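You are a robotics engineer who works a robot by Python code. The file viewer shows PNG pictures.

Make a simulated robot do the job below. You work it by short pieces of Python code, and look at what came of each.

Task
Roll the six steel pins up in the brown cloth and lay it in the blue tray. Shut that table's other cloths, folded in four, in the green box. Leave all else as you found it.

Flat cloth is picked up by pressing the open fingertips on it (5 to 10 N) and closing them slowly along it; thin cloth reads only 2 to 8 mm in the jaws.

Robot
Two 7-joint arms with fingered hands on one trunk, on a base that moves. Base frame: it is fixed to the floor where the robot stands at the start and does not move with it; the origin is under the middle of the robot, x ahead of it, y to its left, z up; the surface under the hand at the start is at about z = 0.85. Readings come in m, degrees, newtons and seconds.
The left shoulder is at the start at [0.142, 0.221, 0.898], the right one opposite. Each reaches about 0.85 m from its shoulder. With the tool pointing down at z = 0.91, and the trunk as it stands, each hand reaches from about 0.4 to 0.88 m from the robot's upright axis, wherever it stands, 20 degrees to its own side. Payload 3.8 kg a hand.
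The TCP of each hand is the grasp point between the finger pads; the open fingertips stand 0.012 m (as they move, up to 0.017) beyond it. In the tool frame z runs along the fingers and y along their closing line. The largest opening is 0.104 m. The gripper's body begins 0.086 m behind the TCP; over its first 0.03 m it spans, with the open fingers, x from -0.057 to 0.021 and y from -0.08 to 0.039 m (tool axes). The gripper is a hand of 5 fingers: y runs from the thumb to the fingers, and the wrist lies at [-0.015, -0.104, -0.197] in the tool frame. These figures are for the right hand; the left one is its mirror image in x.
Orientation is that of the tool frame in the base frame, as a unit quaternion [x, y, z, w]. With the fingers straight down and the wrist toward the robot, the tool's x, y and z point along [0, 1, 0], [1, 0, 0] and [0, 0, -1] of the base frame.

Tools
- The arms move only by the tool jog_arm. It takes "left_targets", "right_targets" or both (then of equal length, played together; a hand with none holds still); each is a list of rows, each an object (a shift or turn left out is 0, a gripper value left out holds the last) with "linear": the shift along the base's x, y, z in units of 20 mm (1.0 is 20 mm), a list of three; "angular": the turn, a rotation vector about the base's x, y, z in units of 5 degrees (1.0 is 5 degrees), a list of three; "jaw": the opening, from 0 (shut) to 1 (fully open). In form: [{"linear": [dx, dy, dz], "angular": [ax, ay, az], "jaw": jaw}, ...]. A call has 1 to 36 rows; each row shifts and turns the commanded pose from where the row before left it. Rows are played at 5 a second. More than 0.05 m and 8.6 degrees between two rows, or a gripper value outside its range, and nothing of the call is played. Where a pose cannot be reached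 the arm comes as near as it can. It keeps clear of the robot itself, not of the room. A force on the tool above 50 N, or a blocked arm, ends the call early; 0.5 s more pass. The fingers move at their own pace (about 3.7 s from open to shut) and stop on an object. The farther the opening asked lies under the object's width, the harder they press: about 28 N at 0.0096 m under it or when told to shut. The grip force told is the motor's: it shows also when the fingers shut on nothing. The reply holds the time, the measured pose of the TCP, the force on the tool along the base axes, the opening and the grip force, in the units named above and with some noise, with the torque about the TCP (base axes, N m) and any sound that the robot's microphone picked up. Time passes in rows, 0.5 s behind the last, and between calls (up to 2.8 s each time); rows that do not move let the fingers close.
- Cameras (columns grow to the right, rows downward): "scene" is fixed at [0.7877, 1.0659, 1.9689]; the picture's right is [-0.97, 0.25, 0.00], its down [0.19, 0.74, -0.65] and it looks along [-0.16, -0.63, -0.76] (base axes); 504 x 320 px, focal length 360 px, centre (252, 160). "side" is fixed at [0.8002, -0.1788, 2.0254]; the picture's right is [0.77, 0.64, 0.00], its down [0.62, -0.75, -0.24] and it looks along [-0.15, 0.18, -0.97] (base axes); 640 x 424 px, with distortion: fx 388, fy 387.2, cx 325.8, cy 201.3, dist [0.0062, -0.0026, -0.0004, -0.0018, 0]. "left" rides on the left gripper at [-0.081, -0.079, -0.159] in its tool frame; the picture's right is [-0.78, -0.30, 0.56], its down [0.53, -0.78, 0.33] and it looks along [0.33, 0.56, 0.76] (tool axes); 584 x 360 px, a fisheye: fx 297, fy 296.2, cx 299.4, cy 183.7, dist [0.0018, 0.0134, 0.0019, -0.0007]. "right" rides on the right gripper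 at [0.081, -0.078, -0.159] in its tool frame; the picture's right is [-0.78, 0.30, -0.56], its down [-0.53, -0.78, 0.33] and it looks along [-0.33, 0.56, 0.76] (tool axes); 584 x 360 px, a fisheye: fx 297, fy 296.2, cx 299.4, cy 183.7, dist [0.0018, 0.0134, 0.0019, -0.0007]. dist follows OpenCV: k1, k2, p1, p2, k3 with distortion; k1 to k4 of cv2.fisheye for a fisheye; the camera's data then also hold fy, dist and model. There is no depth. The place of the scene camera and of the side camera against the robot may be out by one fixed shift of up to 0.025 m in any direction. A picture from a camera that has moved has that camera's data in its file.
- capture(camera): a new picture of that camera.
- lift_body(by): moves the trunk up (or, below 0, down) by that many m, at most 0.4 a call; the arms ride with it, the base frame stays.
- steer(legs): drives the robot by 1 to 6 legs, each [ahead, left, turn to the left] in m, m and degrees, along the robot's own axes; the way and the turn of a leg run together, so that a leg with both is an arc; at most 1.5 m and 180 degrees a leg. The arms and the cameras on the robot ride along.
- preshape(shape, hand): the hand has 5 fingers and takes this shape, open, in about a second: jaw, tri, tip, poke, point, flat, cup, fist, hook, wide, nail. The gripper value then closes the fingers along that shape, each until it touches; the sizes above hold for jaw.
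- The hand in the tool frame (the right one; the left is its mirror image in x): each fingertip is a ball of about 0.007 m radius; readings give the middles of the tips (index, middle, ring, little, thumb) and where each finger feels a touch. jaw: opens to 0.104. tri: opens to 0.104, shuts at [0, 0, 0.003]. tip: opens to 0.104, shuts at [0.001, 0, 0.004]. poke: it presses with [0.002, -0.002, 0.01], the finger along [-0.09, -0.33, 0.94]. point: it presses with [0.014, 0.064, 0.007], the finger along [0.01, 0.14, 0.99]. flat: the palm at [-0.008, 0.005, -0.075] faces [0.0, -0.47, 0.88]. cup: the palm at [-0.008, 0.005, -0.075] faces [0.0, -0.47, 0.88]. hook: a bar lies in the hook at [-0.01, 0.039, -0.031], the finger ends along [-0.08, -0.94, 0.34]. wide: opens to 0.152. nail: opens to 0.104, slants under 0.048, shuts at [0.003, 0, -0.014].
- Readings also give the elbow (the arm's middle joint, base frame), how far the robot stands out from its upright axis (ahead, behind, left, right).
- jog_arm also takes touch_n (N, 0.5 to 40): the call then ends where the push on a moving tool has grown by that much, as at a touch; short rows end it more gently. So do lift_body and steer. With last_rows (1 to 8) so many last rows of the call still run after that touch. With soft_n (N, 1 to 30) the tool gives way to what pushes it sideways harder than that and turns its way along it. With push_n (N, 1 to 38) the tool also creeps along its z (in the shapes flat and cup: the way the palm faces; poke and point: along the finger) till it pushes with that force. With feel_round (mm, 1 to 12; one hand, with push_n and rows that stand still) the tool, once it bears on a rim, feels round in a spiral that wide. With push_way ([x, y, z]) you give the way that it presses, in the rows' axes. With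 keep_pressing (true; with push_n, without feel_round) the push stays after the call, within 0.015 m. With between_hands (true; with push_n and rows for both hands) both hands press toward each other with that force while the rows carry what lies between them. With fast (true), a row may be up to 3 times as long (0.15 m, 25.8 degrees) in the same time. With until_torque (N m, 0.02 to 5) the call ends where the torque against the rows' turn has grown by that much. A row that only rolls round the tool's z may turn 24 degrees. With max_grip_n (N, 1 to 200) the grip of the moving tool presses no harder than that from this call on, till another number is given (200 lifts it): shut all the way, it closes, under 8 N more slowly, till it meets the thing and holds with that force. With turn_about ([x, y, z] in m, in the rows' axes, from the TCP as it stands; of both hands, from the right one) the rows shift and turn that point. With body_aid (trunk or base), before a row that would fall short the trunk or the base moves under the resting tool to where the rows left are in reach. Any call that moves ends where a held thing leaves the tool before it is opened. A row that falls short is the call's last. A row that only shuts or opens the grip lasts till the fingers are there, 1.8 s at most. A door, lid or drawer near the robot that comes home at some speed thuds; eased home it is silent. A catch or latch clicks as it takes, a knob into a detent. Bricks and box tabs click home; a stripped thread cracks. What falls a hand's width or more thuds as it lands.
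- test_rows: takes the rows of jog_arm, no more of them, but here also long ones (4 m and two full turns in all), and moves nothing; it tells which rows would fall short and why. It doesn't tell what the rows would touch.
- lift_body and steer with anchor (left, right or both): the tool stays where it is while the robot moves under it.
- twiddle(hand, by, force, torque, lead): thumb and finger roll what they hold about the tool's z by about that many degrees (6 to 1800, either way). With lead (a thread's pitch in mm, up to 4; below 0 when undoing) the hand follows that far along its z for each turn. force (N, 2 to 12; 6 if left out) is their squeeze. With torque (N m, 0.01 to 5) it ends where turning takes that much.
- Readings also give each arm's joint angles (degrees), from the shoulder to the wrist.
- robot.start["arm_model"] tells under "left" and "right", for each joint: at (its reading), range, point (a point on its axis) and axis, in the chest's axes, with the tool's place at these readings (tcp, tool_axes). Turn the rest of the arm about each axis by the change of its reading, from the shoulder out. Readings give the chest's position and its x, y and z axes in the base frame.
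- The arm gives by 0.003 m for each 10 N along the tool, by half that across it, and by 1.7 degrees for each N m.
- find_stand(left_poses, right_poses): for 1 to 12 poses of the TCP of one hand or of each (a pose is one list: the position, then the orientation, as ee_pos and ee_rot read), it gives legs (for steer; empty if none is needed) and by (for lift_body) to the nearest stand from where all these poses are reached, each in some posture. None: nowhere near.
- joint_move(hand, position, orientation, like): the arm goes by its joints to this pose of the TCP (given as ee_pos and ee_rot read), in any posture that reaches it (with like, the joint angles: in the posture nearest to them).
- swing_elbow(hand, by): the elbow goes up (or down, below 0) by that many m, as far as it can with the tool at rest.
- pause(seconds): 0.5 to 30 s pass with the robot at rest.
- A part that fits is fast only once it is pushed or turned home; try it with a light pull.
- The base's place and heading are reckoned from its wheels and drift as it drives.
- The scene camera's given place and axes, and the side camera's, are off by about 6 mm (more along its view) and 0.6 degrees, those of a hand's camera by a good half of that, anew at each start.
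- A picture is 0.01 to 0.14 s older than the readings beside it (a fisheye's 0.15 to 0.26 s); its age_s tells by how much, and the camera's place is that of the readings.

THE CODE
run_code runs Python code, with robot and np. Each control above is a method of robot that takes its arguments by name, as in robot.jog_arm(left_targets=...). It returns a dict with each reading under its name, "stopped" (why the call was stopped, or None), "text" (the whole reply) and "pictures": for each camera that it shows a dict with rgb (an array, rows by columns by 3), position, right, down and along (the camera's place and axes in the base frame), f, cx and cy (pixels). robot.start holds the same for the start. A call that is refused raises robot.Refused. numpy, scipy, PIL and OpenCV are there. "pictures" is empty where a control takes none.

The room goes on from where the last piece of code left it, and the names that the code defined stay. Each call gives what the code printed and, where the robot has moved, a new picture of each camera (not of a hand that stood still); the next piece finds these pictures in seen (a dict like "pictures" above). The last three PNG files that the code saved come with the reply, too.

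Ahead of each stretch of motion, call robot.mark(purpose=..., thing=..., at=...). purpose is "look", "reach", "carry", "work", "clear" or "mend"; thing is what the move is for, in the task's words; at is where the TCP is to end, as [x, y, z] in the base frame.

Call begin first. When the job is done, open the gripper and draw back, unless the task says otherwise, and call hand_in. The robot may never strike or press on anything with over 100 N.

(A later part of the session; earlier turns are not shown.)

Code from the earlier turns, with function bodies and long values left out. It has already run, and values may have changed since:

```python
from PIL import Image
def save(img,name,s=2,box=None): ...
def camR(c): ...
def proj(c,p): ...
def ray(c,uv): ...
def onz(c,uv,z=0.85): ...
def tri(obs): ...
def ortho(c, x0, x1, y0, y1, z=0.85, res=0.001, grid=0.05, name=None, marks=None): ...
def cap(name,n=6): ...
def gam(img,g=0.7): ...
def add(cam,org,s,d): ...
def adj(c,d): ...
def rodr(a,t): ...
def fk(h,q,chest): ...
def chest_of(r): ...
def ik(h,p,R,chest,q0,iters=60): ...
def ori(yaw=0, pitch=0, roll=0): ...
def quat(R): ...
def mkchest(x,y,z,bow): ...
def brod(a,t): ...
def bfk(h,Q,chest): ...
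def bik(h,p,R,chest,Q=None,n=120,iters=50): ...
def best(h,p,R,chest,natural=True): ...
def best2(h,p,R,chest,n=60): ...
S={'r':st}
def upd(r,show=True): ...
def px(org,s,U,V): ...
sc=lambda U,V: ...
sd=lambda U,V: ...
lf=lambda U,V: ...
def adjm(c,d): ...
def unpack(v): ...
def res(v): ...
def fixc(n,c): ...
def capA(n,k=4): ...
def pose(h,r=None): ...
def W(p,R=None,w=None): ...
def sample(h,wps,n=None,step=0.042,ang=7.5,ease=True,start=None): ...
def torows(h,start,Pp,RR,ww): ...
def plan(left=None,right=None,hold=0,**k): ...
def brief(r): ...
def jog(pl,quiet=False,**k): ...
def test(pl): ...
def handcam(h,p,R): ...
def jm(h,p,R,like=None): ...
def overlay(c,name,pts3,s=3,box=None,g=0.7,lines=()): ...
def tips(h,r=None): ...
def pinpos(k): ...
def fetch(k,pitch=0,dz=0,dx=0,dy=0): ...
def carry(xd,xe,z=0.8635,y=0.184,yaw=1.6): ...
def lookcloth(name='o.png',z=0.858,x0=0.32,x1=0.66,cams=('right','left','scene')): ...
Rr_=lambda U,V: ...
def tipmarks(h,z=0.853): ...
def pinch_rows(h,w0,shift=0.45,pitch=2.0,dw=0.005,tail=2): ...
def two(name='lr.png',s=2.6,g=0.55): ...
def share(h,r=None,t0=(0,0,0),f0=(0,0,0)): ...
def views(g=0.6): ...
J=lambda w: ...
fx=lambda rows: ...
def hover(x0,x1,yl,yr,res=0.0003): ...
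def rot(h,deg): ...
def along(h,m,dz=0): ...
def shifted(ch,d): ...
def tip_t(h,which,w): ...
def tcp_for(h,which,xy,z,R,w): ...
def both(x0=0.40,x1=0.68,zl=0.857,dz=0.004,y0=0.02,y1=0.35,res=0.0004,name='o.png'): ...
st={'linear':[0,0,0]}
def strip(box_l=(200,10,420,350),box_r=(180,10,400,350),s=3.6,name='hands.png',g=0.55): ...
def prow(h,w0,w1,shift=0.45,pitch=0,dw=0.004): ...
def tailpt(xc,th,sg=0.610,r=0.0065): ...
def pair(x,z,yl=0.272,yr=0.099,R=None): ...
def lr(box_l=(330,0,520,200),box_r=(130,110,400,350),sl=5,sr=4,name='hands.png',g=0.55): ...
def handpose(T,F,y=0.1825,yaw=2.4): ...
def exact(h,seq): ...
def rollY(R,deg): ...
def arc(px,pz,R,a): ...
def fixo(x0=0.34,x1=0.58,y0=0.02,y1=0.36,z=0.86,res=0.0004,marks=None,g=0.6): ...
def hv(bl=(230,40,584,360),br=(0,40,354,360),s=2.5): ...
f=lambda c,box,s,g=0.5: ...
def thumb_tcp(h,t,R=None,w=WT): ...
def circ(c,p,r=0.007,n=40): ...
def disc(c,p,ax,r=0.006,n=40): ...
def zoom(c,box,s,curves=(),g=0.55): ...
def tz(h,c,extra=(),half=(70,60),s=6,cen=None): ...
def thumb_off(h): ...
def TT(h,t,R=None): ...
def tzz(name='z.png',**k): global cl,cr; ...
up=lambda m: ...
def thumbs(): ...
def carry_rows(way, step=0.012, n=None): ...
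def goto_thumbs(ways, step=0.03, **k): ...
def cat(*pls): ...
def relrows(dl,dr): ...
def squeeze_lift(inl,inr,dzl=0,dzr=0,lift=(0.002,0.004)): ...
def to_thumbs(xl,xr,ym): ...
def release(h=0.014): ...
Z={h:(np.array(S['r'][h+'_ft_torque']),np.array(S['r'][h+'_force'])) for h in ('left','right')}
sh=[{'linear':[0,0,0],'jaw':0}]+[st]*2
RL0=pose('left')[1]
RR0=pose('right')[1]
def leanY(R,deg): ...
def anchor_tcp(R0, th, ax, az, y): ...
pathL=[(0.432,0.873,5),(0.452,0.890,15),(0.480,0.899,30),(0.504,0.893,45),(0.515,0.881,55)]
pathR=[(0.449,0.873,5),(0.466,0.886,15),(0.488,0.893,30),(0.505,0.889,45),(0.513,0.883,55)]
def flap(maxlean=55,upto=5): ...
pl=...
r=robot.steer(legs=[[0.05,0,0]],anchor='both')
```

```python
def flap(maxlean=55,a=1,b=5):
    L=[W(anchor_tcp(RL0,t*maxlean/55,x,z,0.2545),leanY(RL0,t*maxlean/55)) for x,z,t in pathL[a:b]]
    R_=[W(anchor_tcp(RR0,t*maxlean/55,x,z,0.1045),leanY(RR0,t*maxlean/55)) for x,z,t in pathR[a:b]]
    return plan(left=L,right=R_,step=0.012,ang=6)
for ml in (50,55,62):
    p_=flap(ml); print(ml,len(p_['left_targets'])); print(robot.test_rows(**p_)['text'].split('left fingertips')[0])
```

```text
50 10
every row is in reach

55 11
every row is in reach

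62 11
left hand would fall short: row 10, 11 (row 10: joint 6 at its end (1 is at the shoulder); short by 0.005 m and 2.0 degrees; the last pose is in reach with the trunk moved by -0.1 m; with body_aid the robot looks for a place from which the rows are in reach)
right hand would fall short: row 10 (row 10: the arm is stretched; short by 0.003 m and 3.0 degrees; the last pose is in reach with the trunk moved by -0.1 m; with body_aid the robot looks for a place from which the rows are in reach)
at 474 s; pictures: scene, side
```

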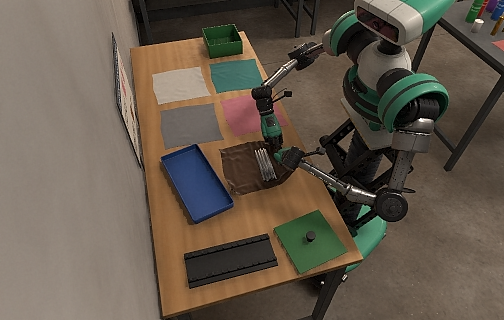

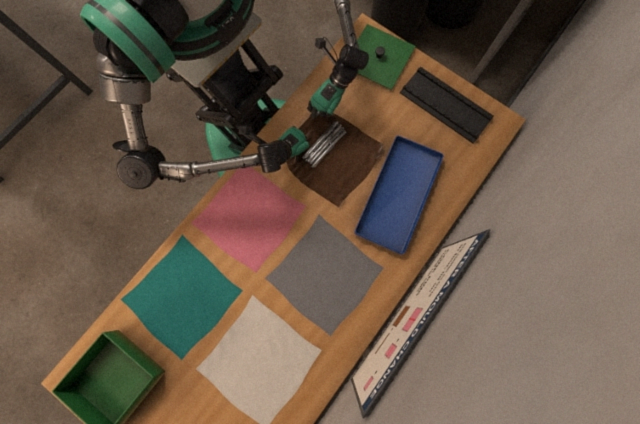

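```python
r=jog(flap(52,1,4))
cl,cr,cn,cs_=views(); fixo(0.40,0.62,0.02,0.34,0.865,0.0004);
```

```text
t=475.9 stopped=None
 left pos [0.5009 0.2548 0.9074] F [0.6, -0.3, -0.1] w 0.0050 g 14.8 q [  48   18  -40   61   90 -105  -44] el [0.33 0.47 1.06]
 right pos [0.502  0.1044 0.9034] F [0.4, -0.4, 0.2] w 0.0001 g 15.1 q [  51   20  -48   58   97 -102  -46] el [ 0.34 -0.12  1.07]
  | left joints allow a turn about the tool's z of: [30.0, -180.0]
  | right joints allow a turn about the tool's z of: [180.0, -30.0]
at 476 s; pictures: scene, right, left, side, fix.png, hands.png, fo.png
```

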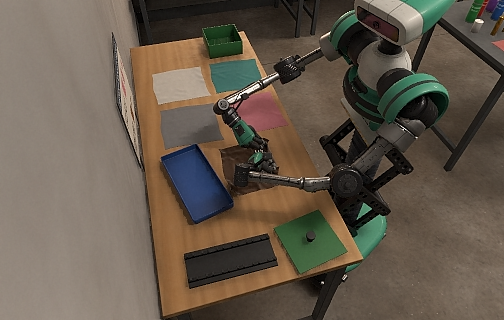

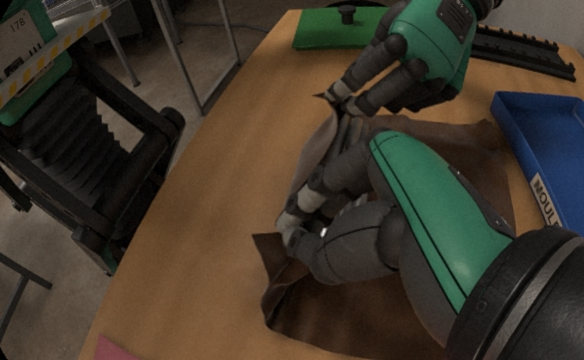

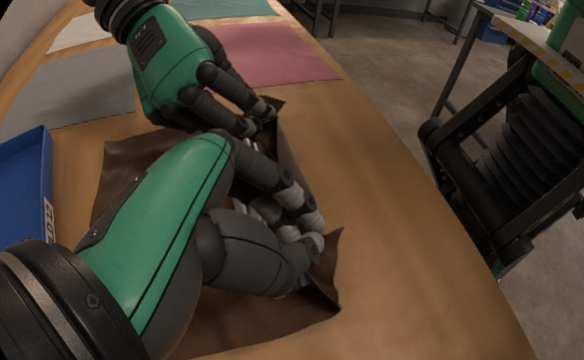

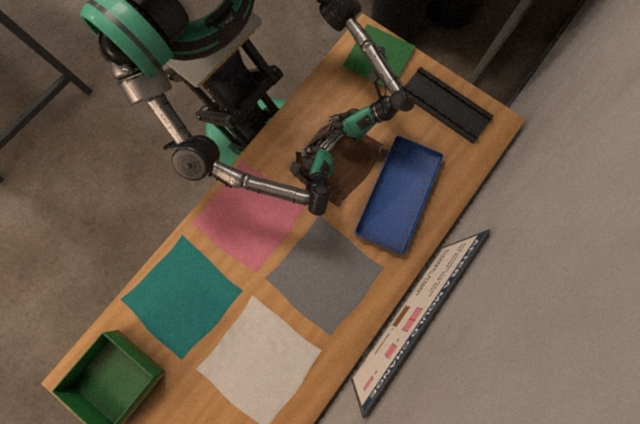

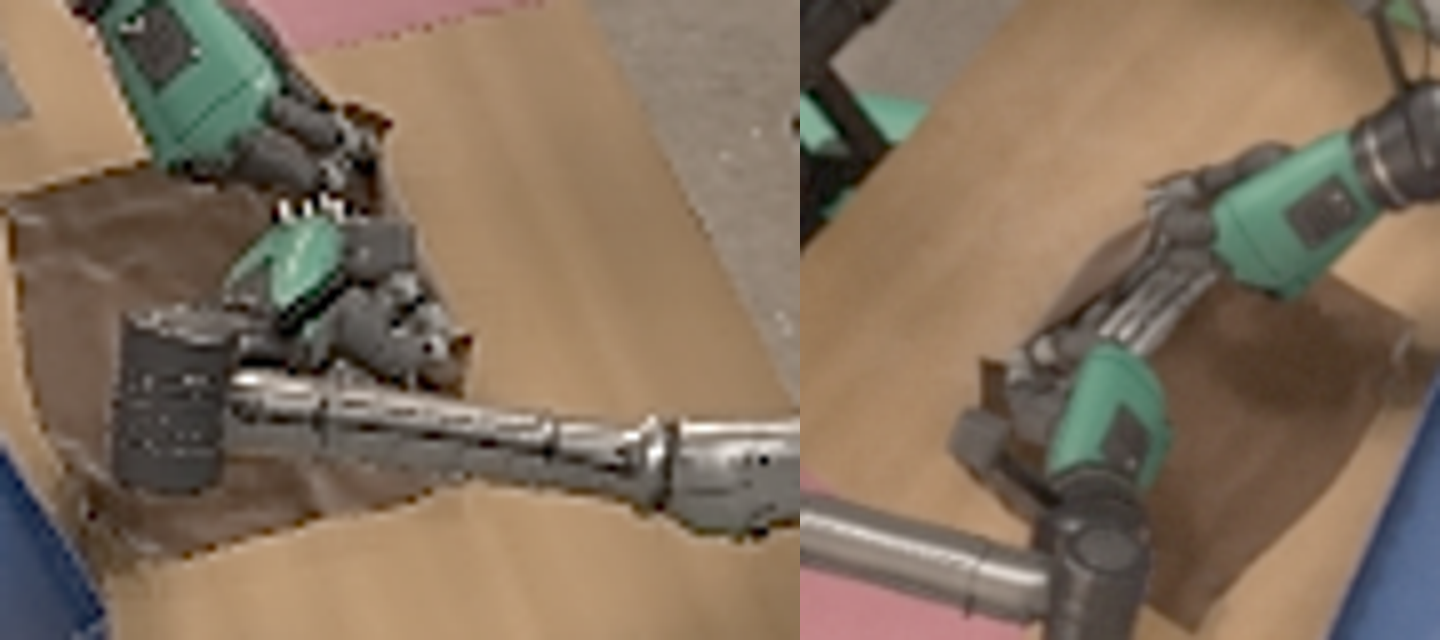

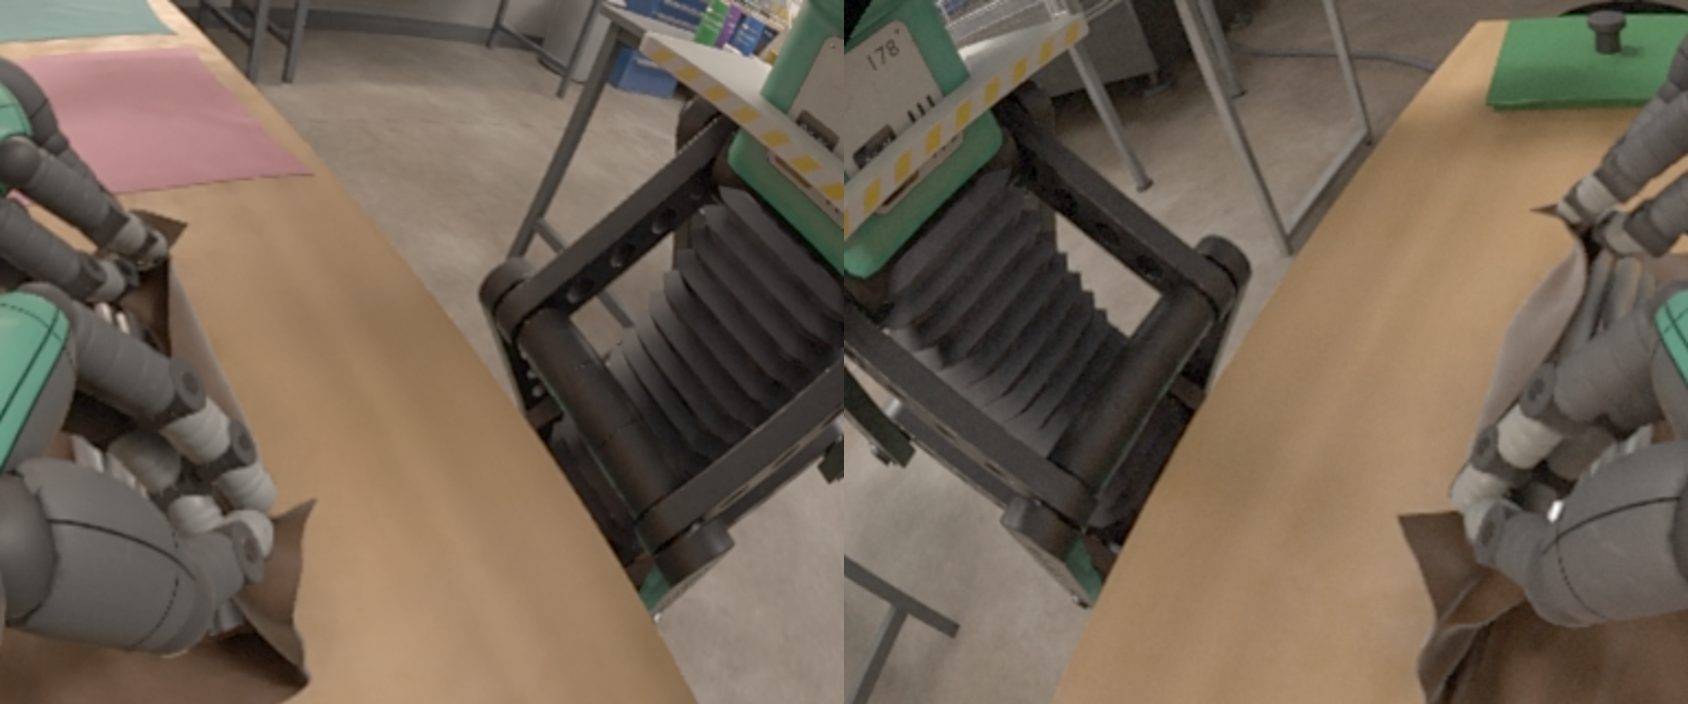

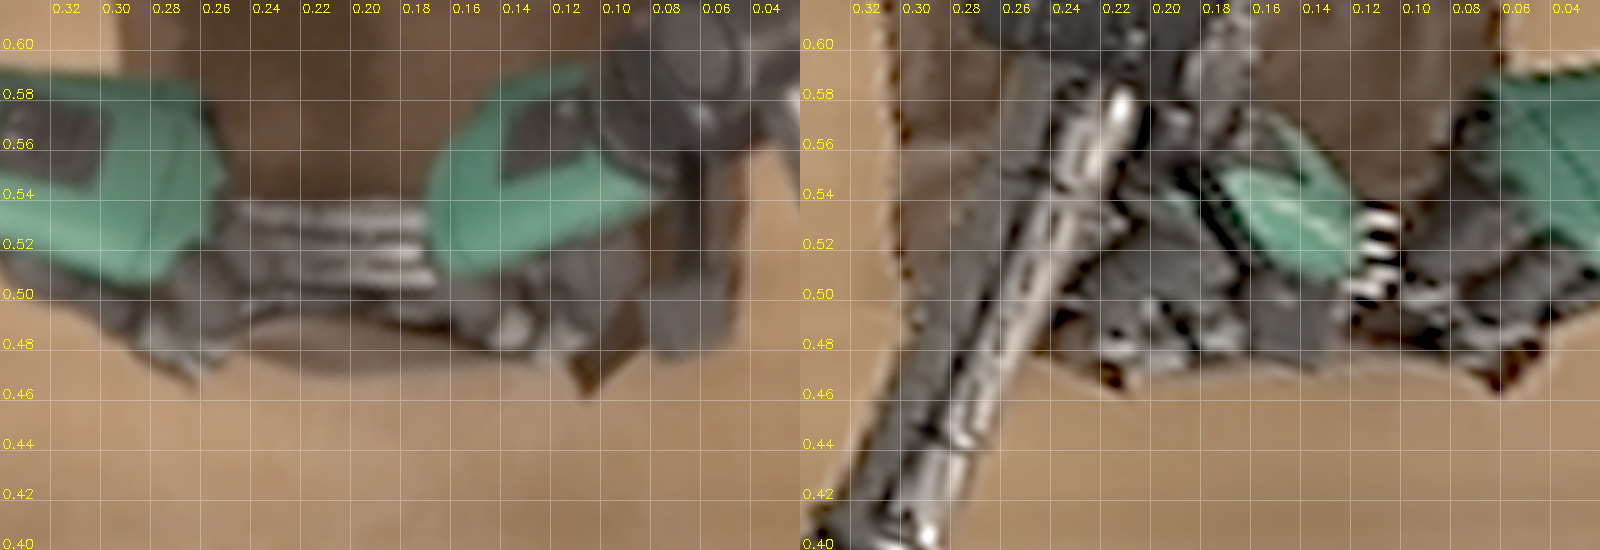

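```python
def flapto(l,r_,th,step=0.007,yl=0.2545,yr=0.1045):
    return plan(left=[W(anchor_tcp(RL0,th,l[0],l[1],yl),leanY(RL0,th))],right=[W(anchor_tcp(RR0,th,r_[0],r_[1],yr),leanY(RR0,th))],step=step,ang=4)
p_=flapto((0.522,0.884),(0.522,0.885),47); print(robot.test_rows(**p_)['text'].split('left fingertips')[0])
r=jog(p_)
cl,cr,cn,cs_=views(); fixo(0.40,0.62,0.02,0.34,0.865,0.0004);
```

```text
every row is in reach

t=477.5 stopped=None
 left pos [0.5218 0.2538 0.8978] F [0.5, 0.0, -0.3] w 0.0050 g 15.0 q [  57   12  -48   40   95 -106  -52] el [0.37 0.44 1.09]
 right pos [0.5211 0.1043 0.8991] F [0.0, -0.1, 0.2] w 0.0000 g 14.8 q [  57   12  -49   40   97 -106  -52] el [ 0.36 -0.08  1.09]
  | left joints allow a turn about the tool's z of: [10.0, -170.0]
  | right joints allow a turn about the tool's z of: [170.0, -10.0]
at 478 s; pictures: scene, right, left, side, fix.png, hands.png, fo.png
```

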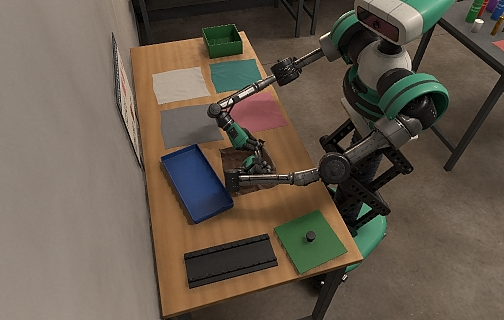

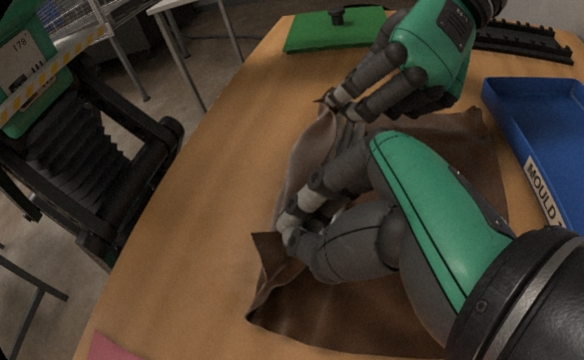

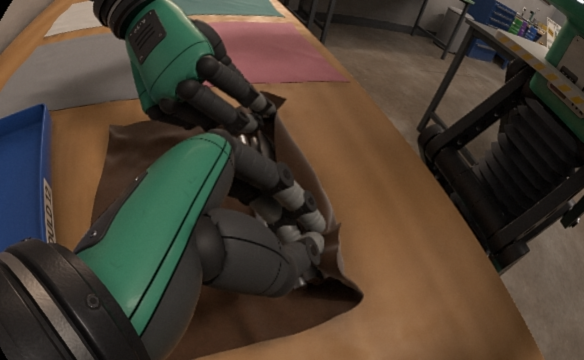

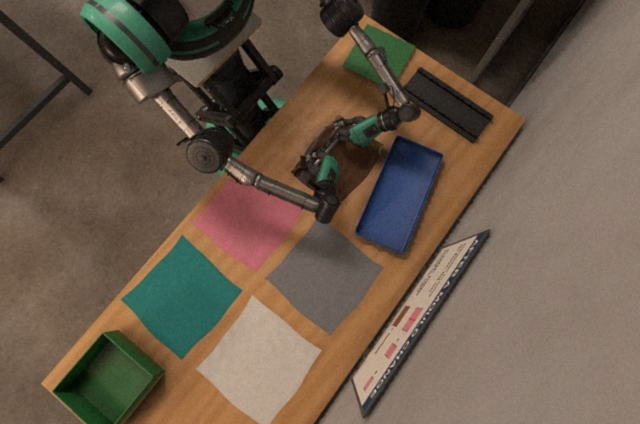

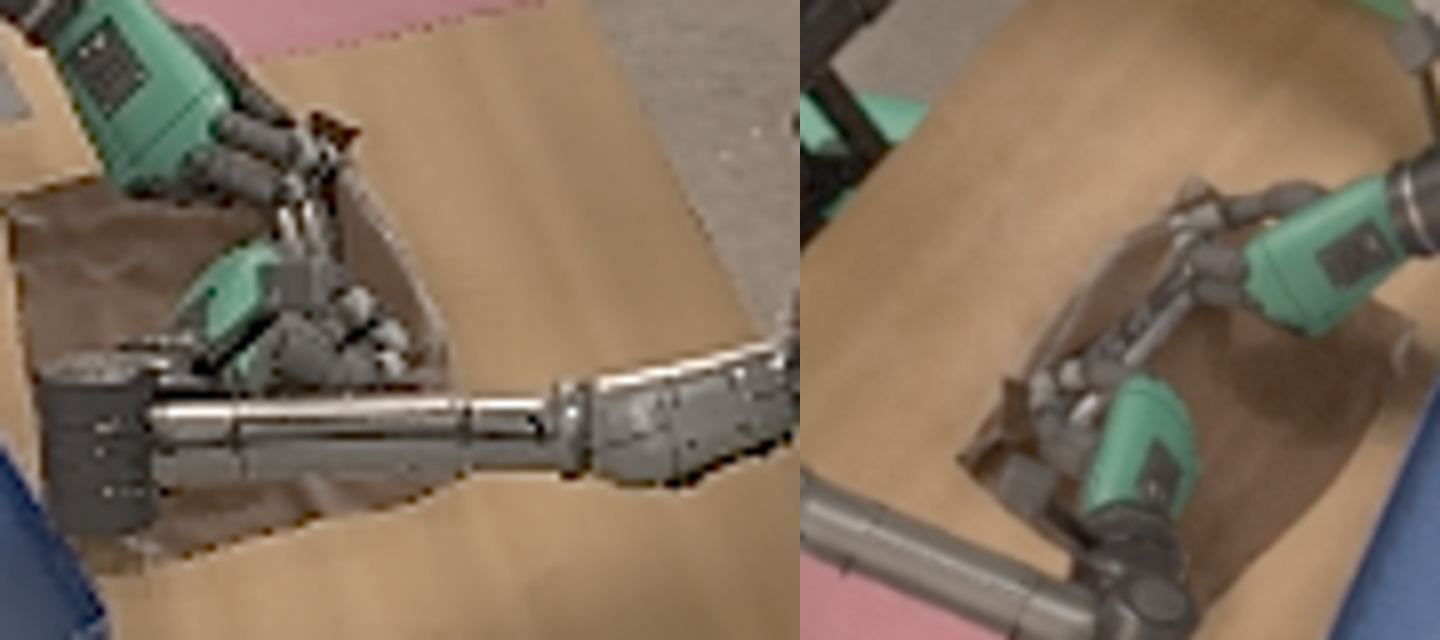

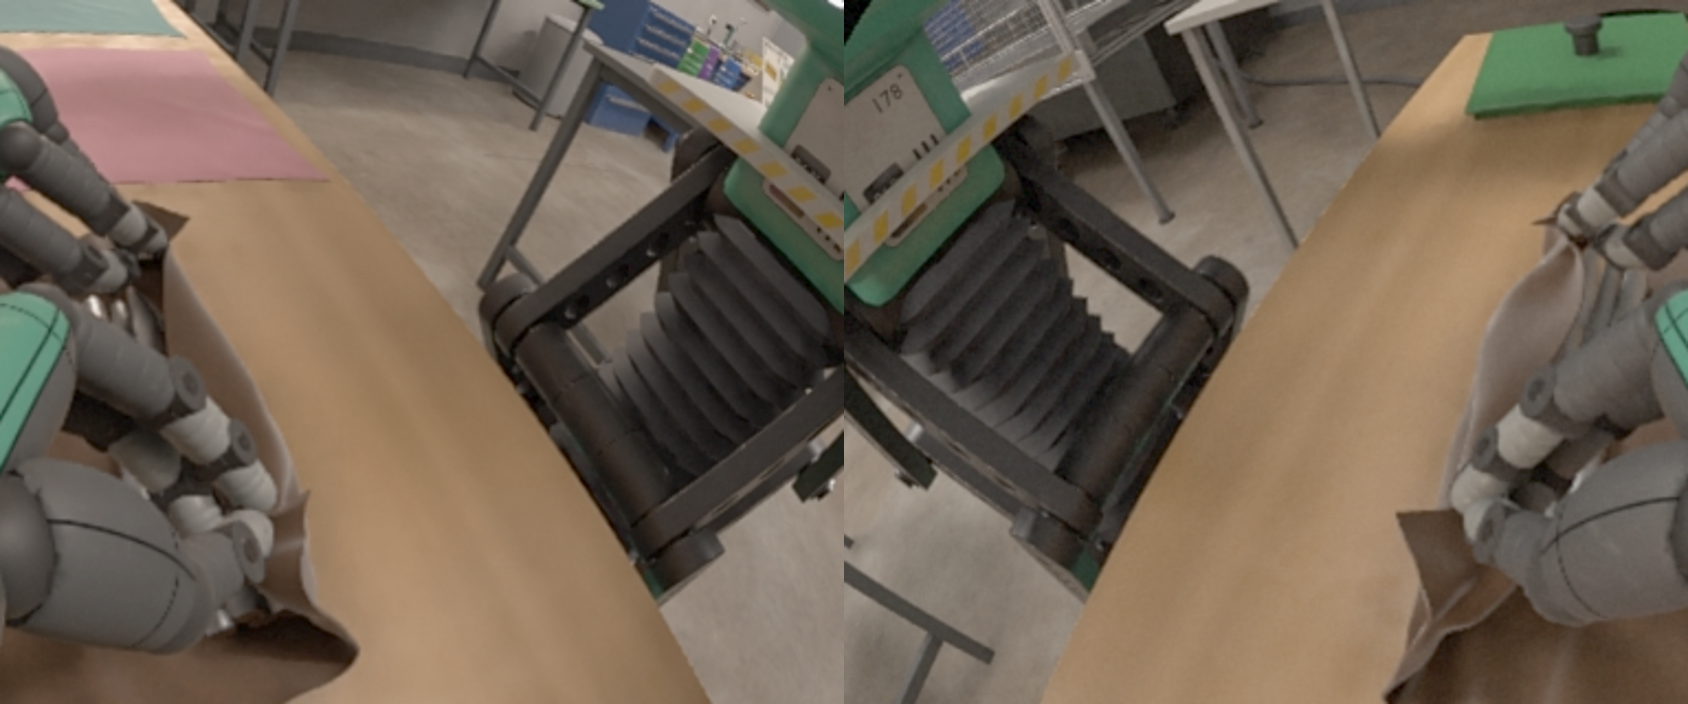

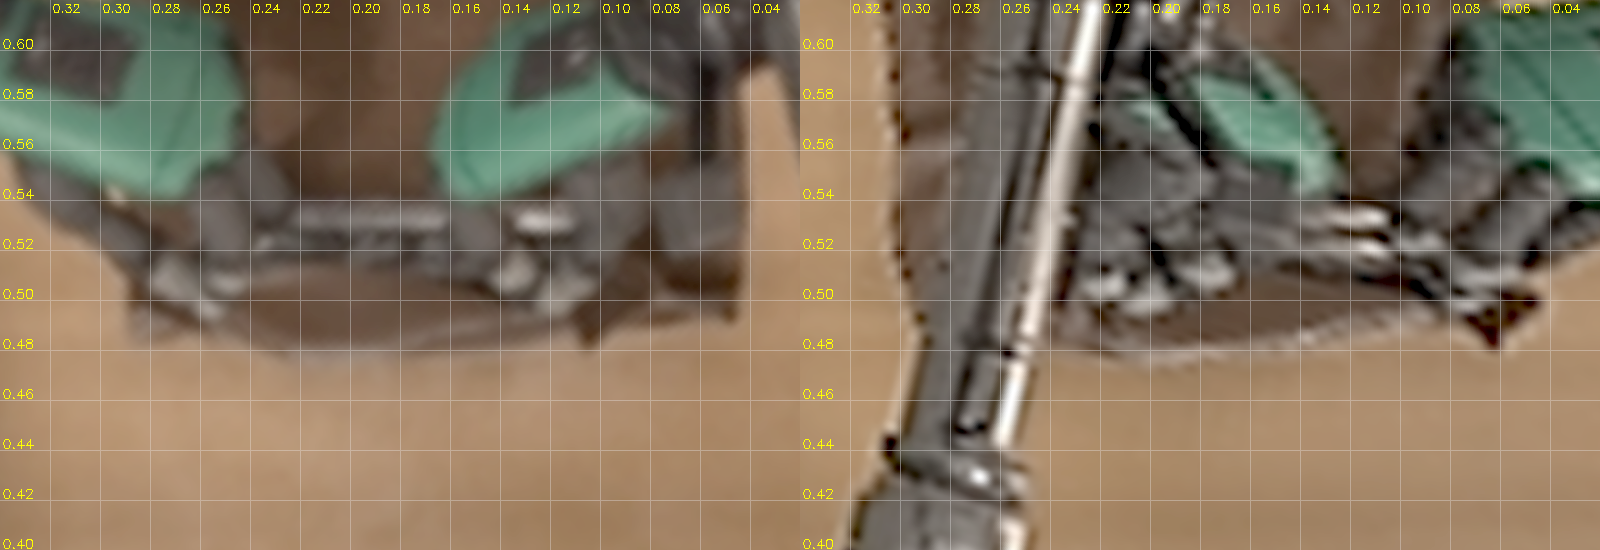

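```python
p_=flapto((0.537,0.875),(0.535,0.879),41,step=0.005); print(robot.test_rows(**p_)['text'].split('left fingertips')[0])
r=jog(p_)
print(tips('left')[[0,1,4]],tips('right')[[0,1,4]])
cl,cr,cn,cs_=views(); fixo(0.40,0.62,0.02,0.34,0.865,0.0004);
```

```text
every row is in reach

t=479.0 stopped=None
 left pos [0.535  0.2546 0.8894] F [-0.2, 0.1, -0.1] w 0.0050 g 14.9 q [  58   14  -52   42   97 -101  -55] el [0.36 0.45 1.1 ]
 right pos [0.533  0.1046 0.8926] F [0.1, -0.1, 0.2] w 0.0000 g 15.1 q [  57   14  -49   43   95 -102  -54] el [ 0.36 -0.09  1.09]
  | left joints allow a turn about the tool's z of: [10.0, -170.0]
  | right joints allow a turn about the tool's z of: [170.0, -10.0]
[[0.5272 0.2463 0.8921]
 [0.5422 0.2506 0.8816]
 [0.5327 0.2573 0.8904]] [[0.5251 0.1096 0.8946]
 [0.5382 0.1112 0.8844]
 [0.5317 0.1043 0.8926]]
at 480 s; pictures: scene, right, left, side, fix.png, hands.png, fo.png
```

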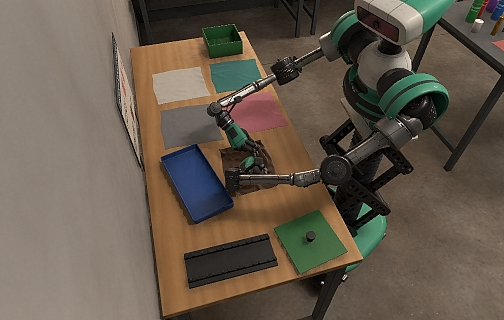

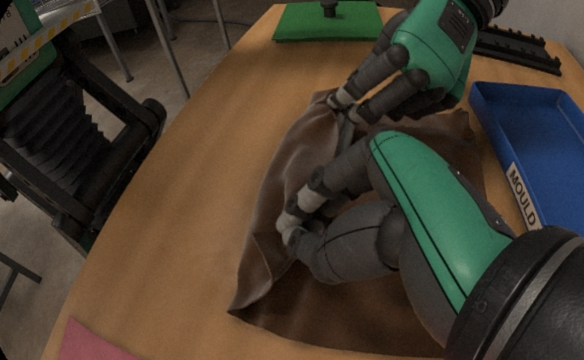

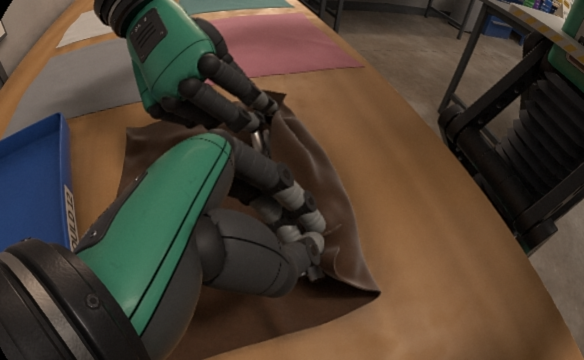

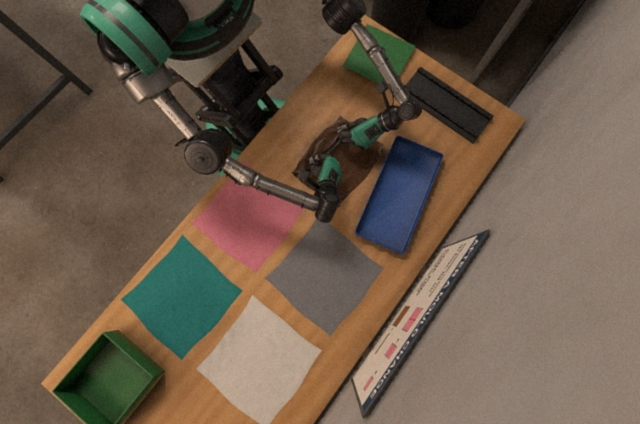

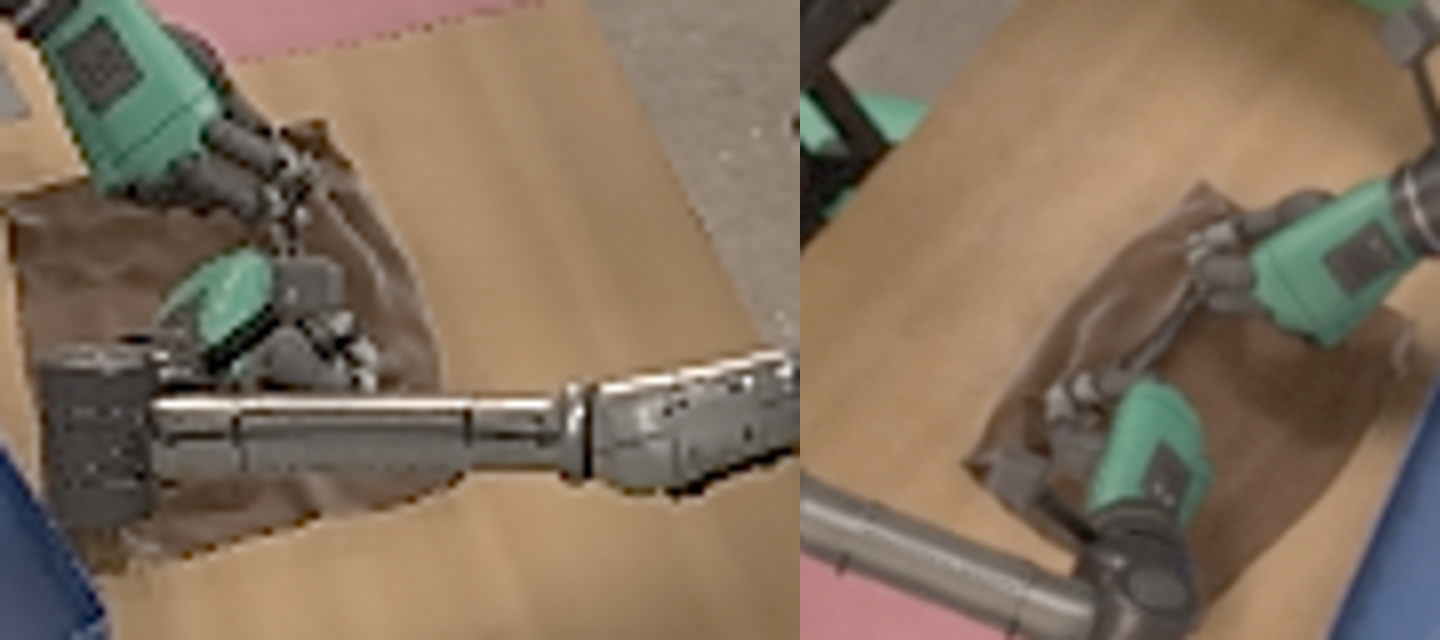

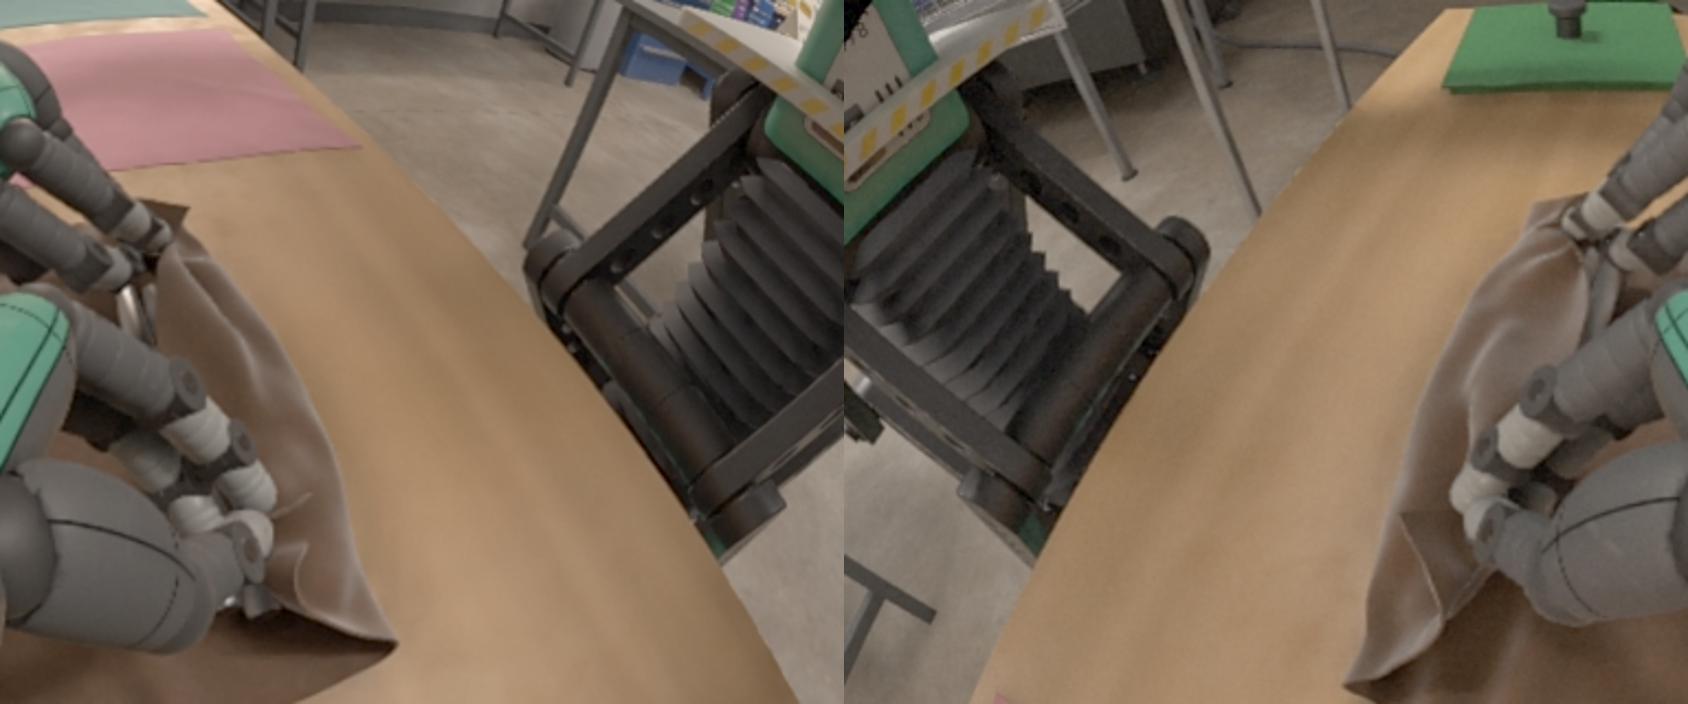

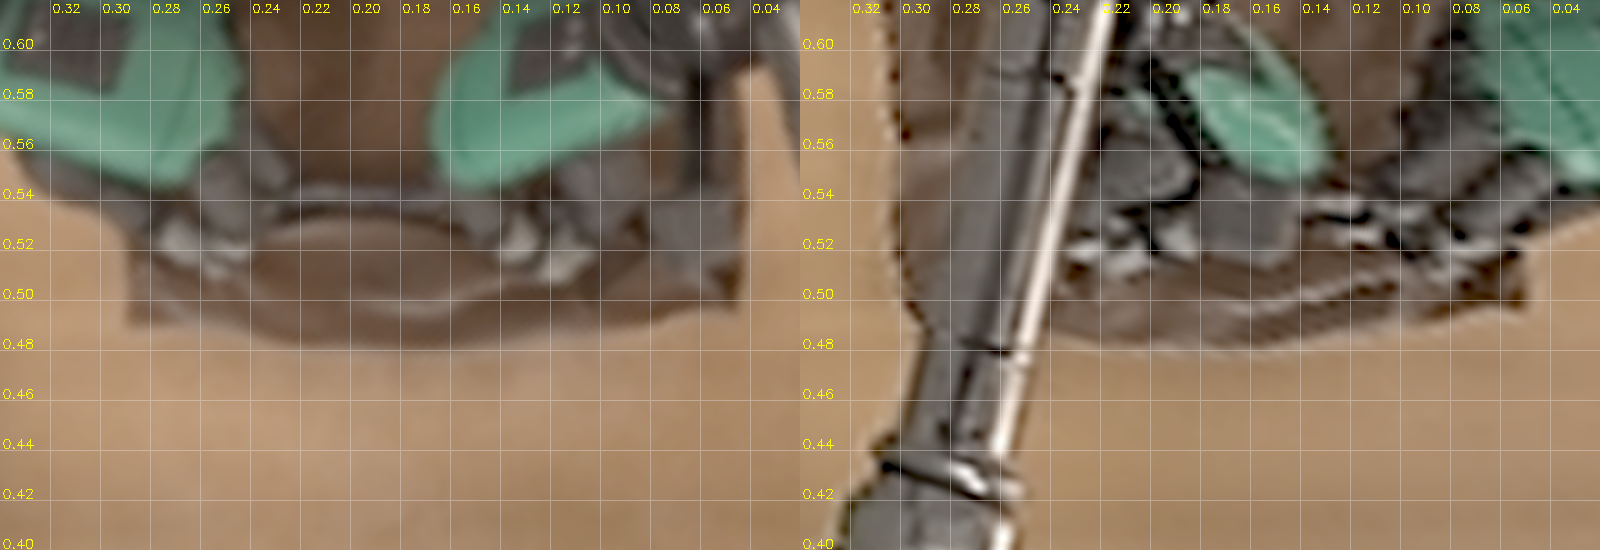

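```python
cl=capA('left',8); cr=capA('right',8)
a=zoom(cl,(270,220,400,320),7,g=0.45); b=zoom(cl,(230,90,320,190),7,g=0.45); c=zoom(cr,(300,70,390,170),7,g=0.45)
Image.fromarray(np.hstack([a,b,c])).save('z.png')
cs_=capA('side',16); cn=capA('scene',16)
Image.fromarray(np.hstack([zoom(cs_,(285,110,365,190),11,g=0.55),zoom(cn,(235,140,295,195),16,g=0.55)])).save('fix.png')
print(cl['position'],cr['position'])
```

```text
[0.5783 0.3335 1.0622] [0.5768 0.0244 1.0634]
at 480 s; pictures: fix.png
```

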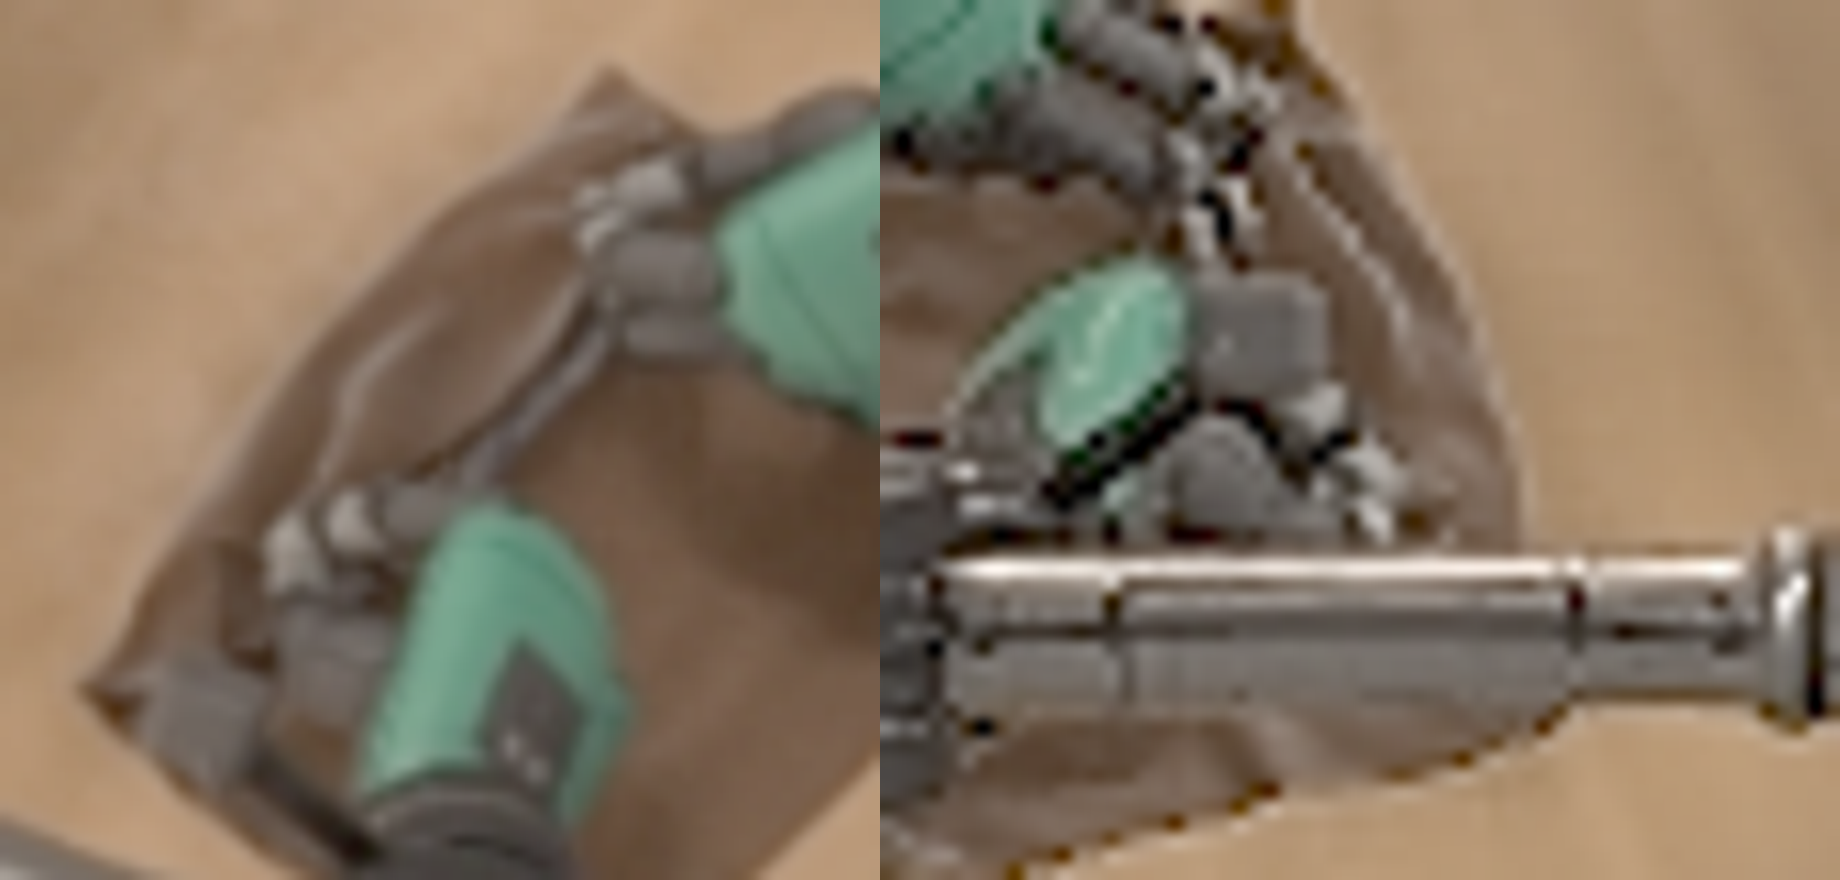

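View /tmp/z.png

```text
The path /tmp/z.png does not exist. Please provide a valid path.
```

```python
Image.fromarray(np.hstack([a,b,c])).resize((1700,548)).save('z2.png')
both(0.46,0.58,zl=0.857,dz=0.004,y0=0.04,y1=0.32,res=0.0003);
```

```text
at 480 s; pictures: z2.png, o.png
```

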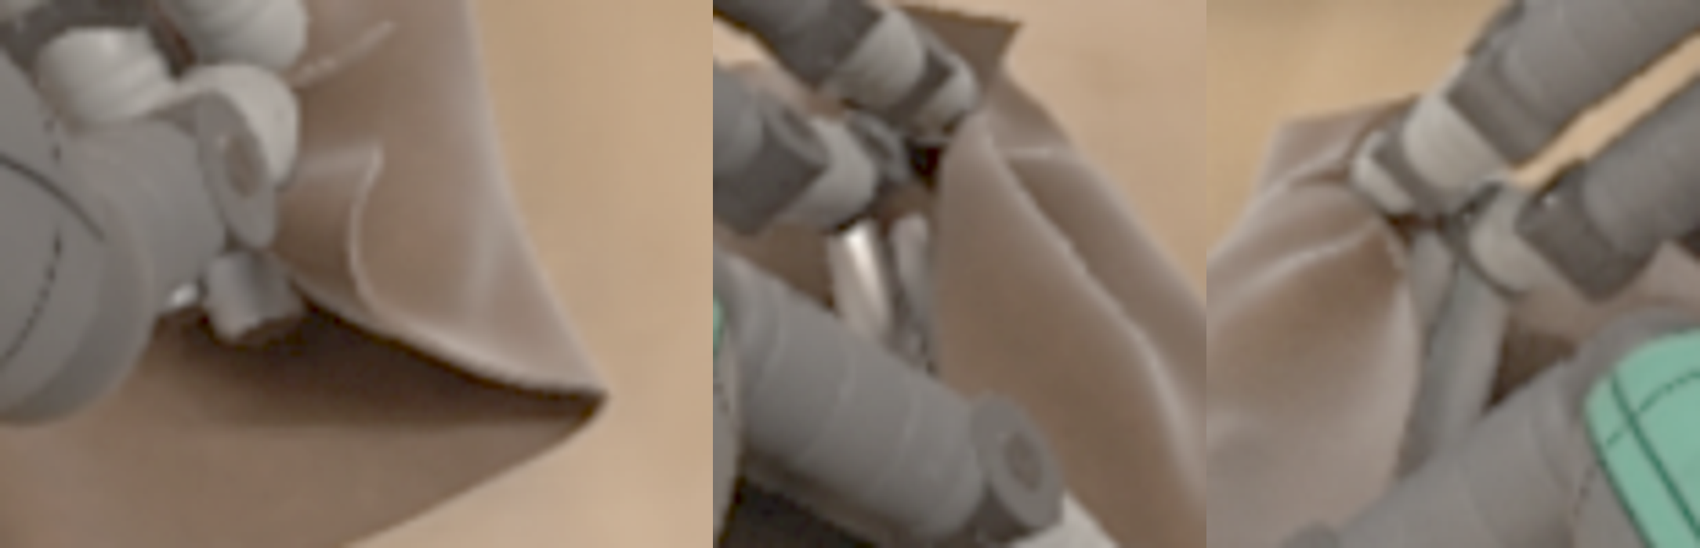

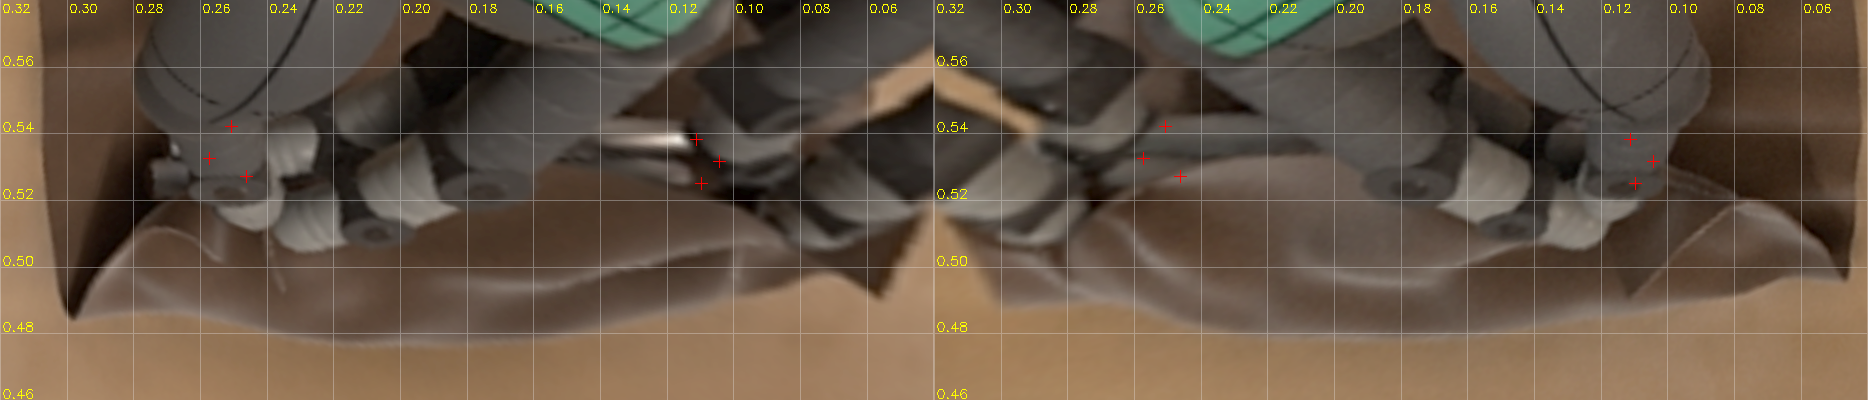

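```python
robot.mark(purpose='clear',thing='brown cloth',at=[0.58,0.275,0.90])
pL=pose('left')[0]; pR=pose('right')[0]
L=[W(pL+[0.001,0.003,0],leanY(RL0,40),0.014),W(pL+[0.003,0.007,-0.001],leanY(RL0,39),0.022),W(pL+[0.020,0.014,-0.002],leanY(RL0,32),0.026),W(pL+[0.05,0.016,0.008],leanY(RL0,18),0.035)]
R_=[W(pR+[0.001,-0.003,0],leanY(RR0,40),0.014),W(pR+[0.003,-0.007,-0.001],leanY(RR0,39),0.022),W(pR+[0.022,-0.014,-0.002],leanY(RR0,32),0.026),W(pR+[0.055,-0.016,0.008],leanY(RR0,18),0.035)]
p0=dict(left_targets=[{'linear':[0,0.1,0],'jaw':J(0.014)},{'linear':[0,0.1,0],'jaw':J(0.02)}],right_targets=[{'linear':[0,-0.1,0],'jaw':J(0.014)},{'linear':[0,-0.1,0],'jaw':J(0.02)}])
r=jog(p0,quiet=True); print(r['stopped'])
p_=plan(left=L[1:],right=R_[1:],step=0.012,ang=5); print(robot.test_rows(**p_)['text'].split('left fingertips')[0])
r=jog(p_)
both(0.45,0.62,zl=0.857,dz=0.004,y0=0.02,y1=0.34,res=0.00035); fixo(0.40,0.72,0.02,0.34,0.86,0.0004); hv();
```

```text
None
every row is in reach

t=482.6 stopped=None
 left pos [0.5861 0.2714 0.8978] F [0.3, 0.0, 0.4] w 0.0323 g 0.0 q [ 56  22 -50  60  90 -89 -60] el [0.35 0.49 1.09]
 right pos [0.5875 0.0886 0.9008] F [0.2, 0.1, -0.1] w 0.0327 g 0.0 q [ 56  21 -47  59  88 -90 -60] el [ 0.35 -0.13  1.09]
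  | left joints allow a turn about the tool's z of: [30.0, -200.0]
  | right joints allow a turn about the tool's z of: [200.0, -30.0]
at 483 s; pictures: scene, right, left, side, o.png, fo.png, hands.png
```

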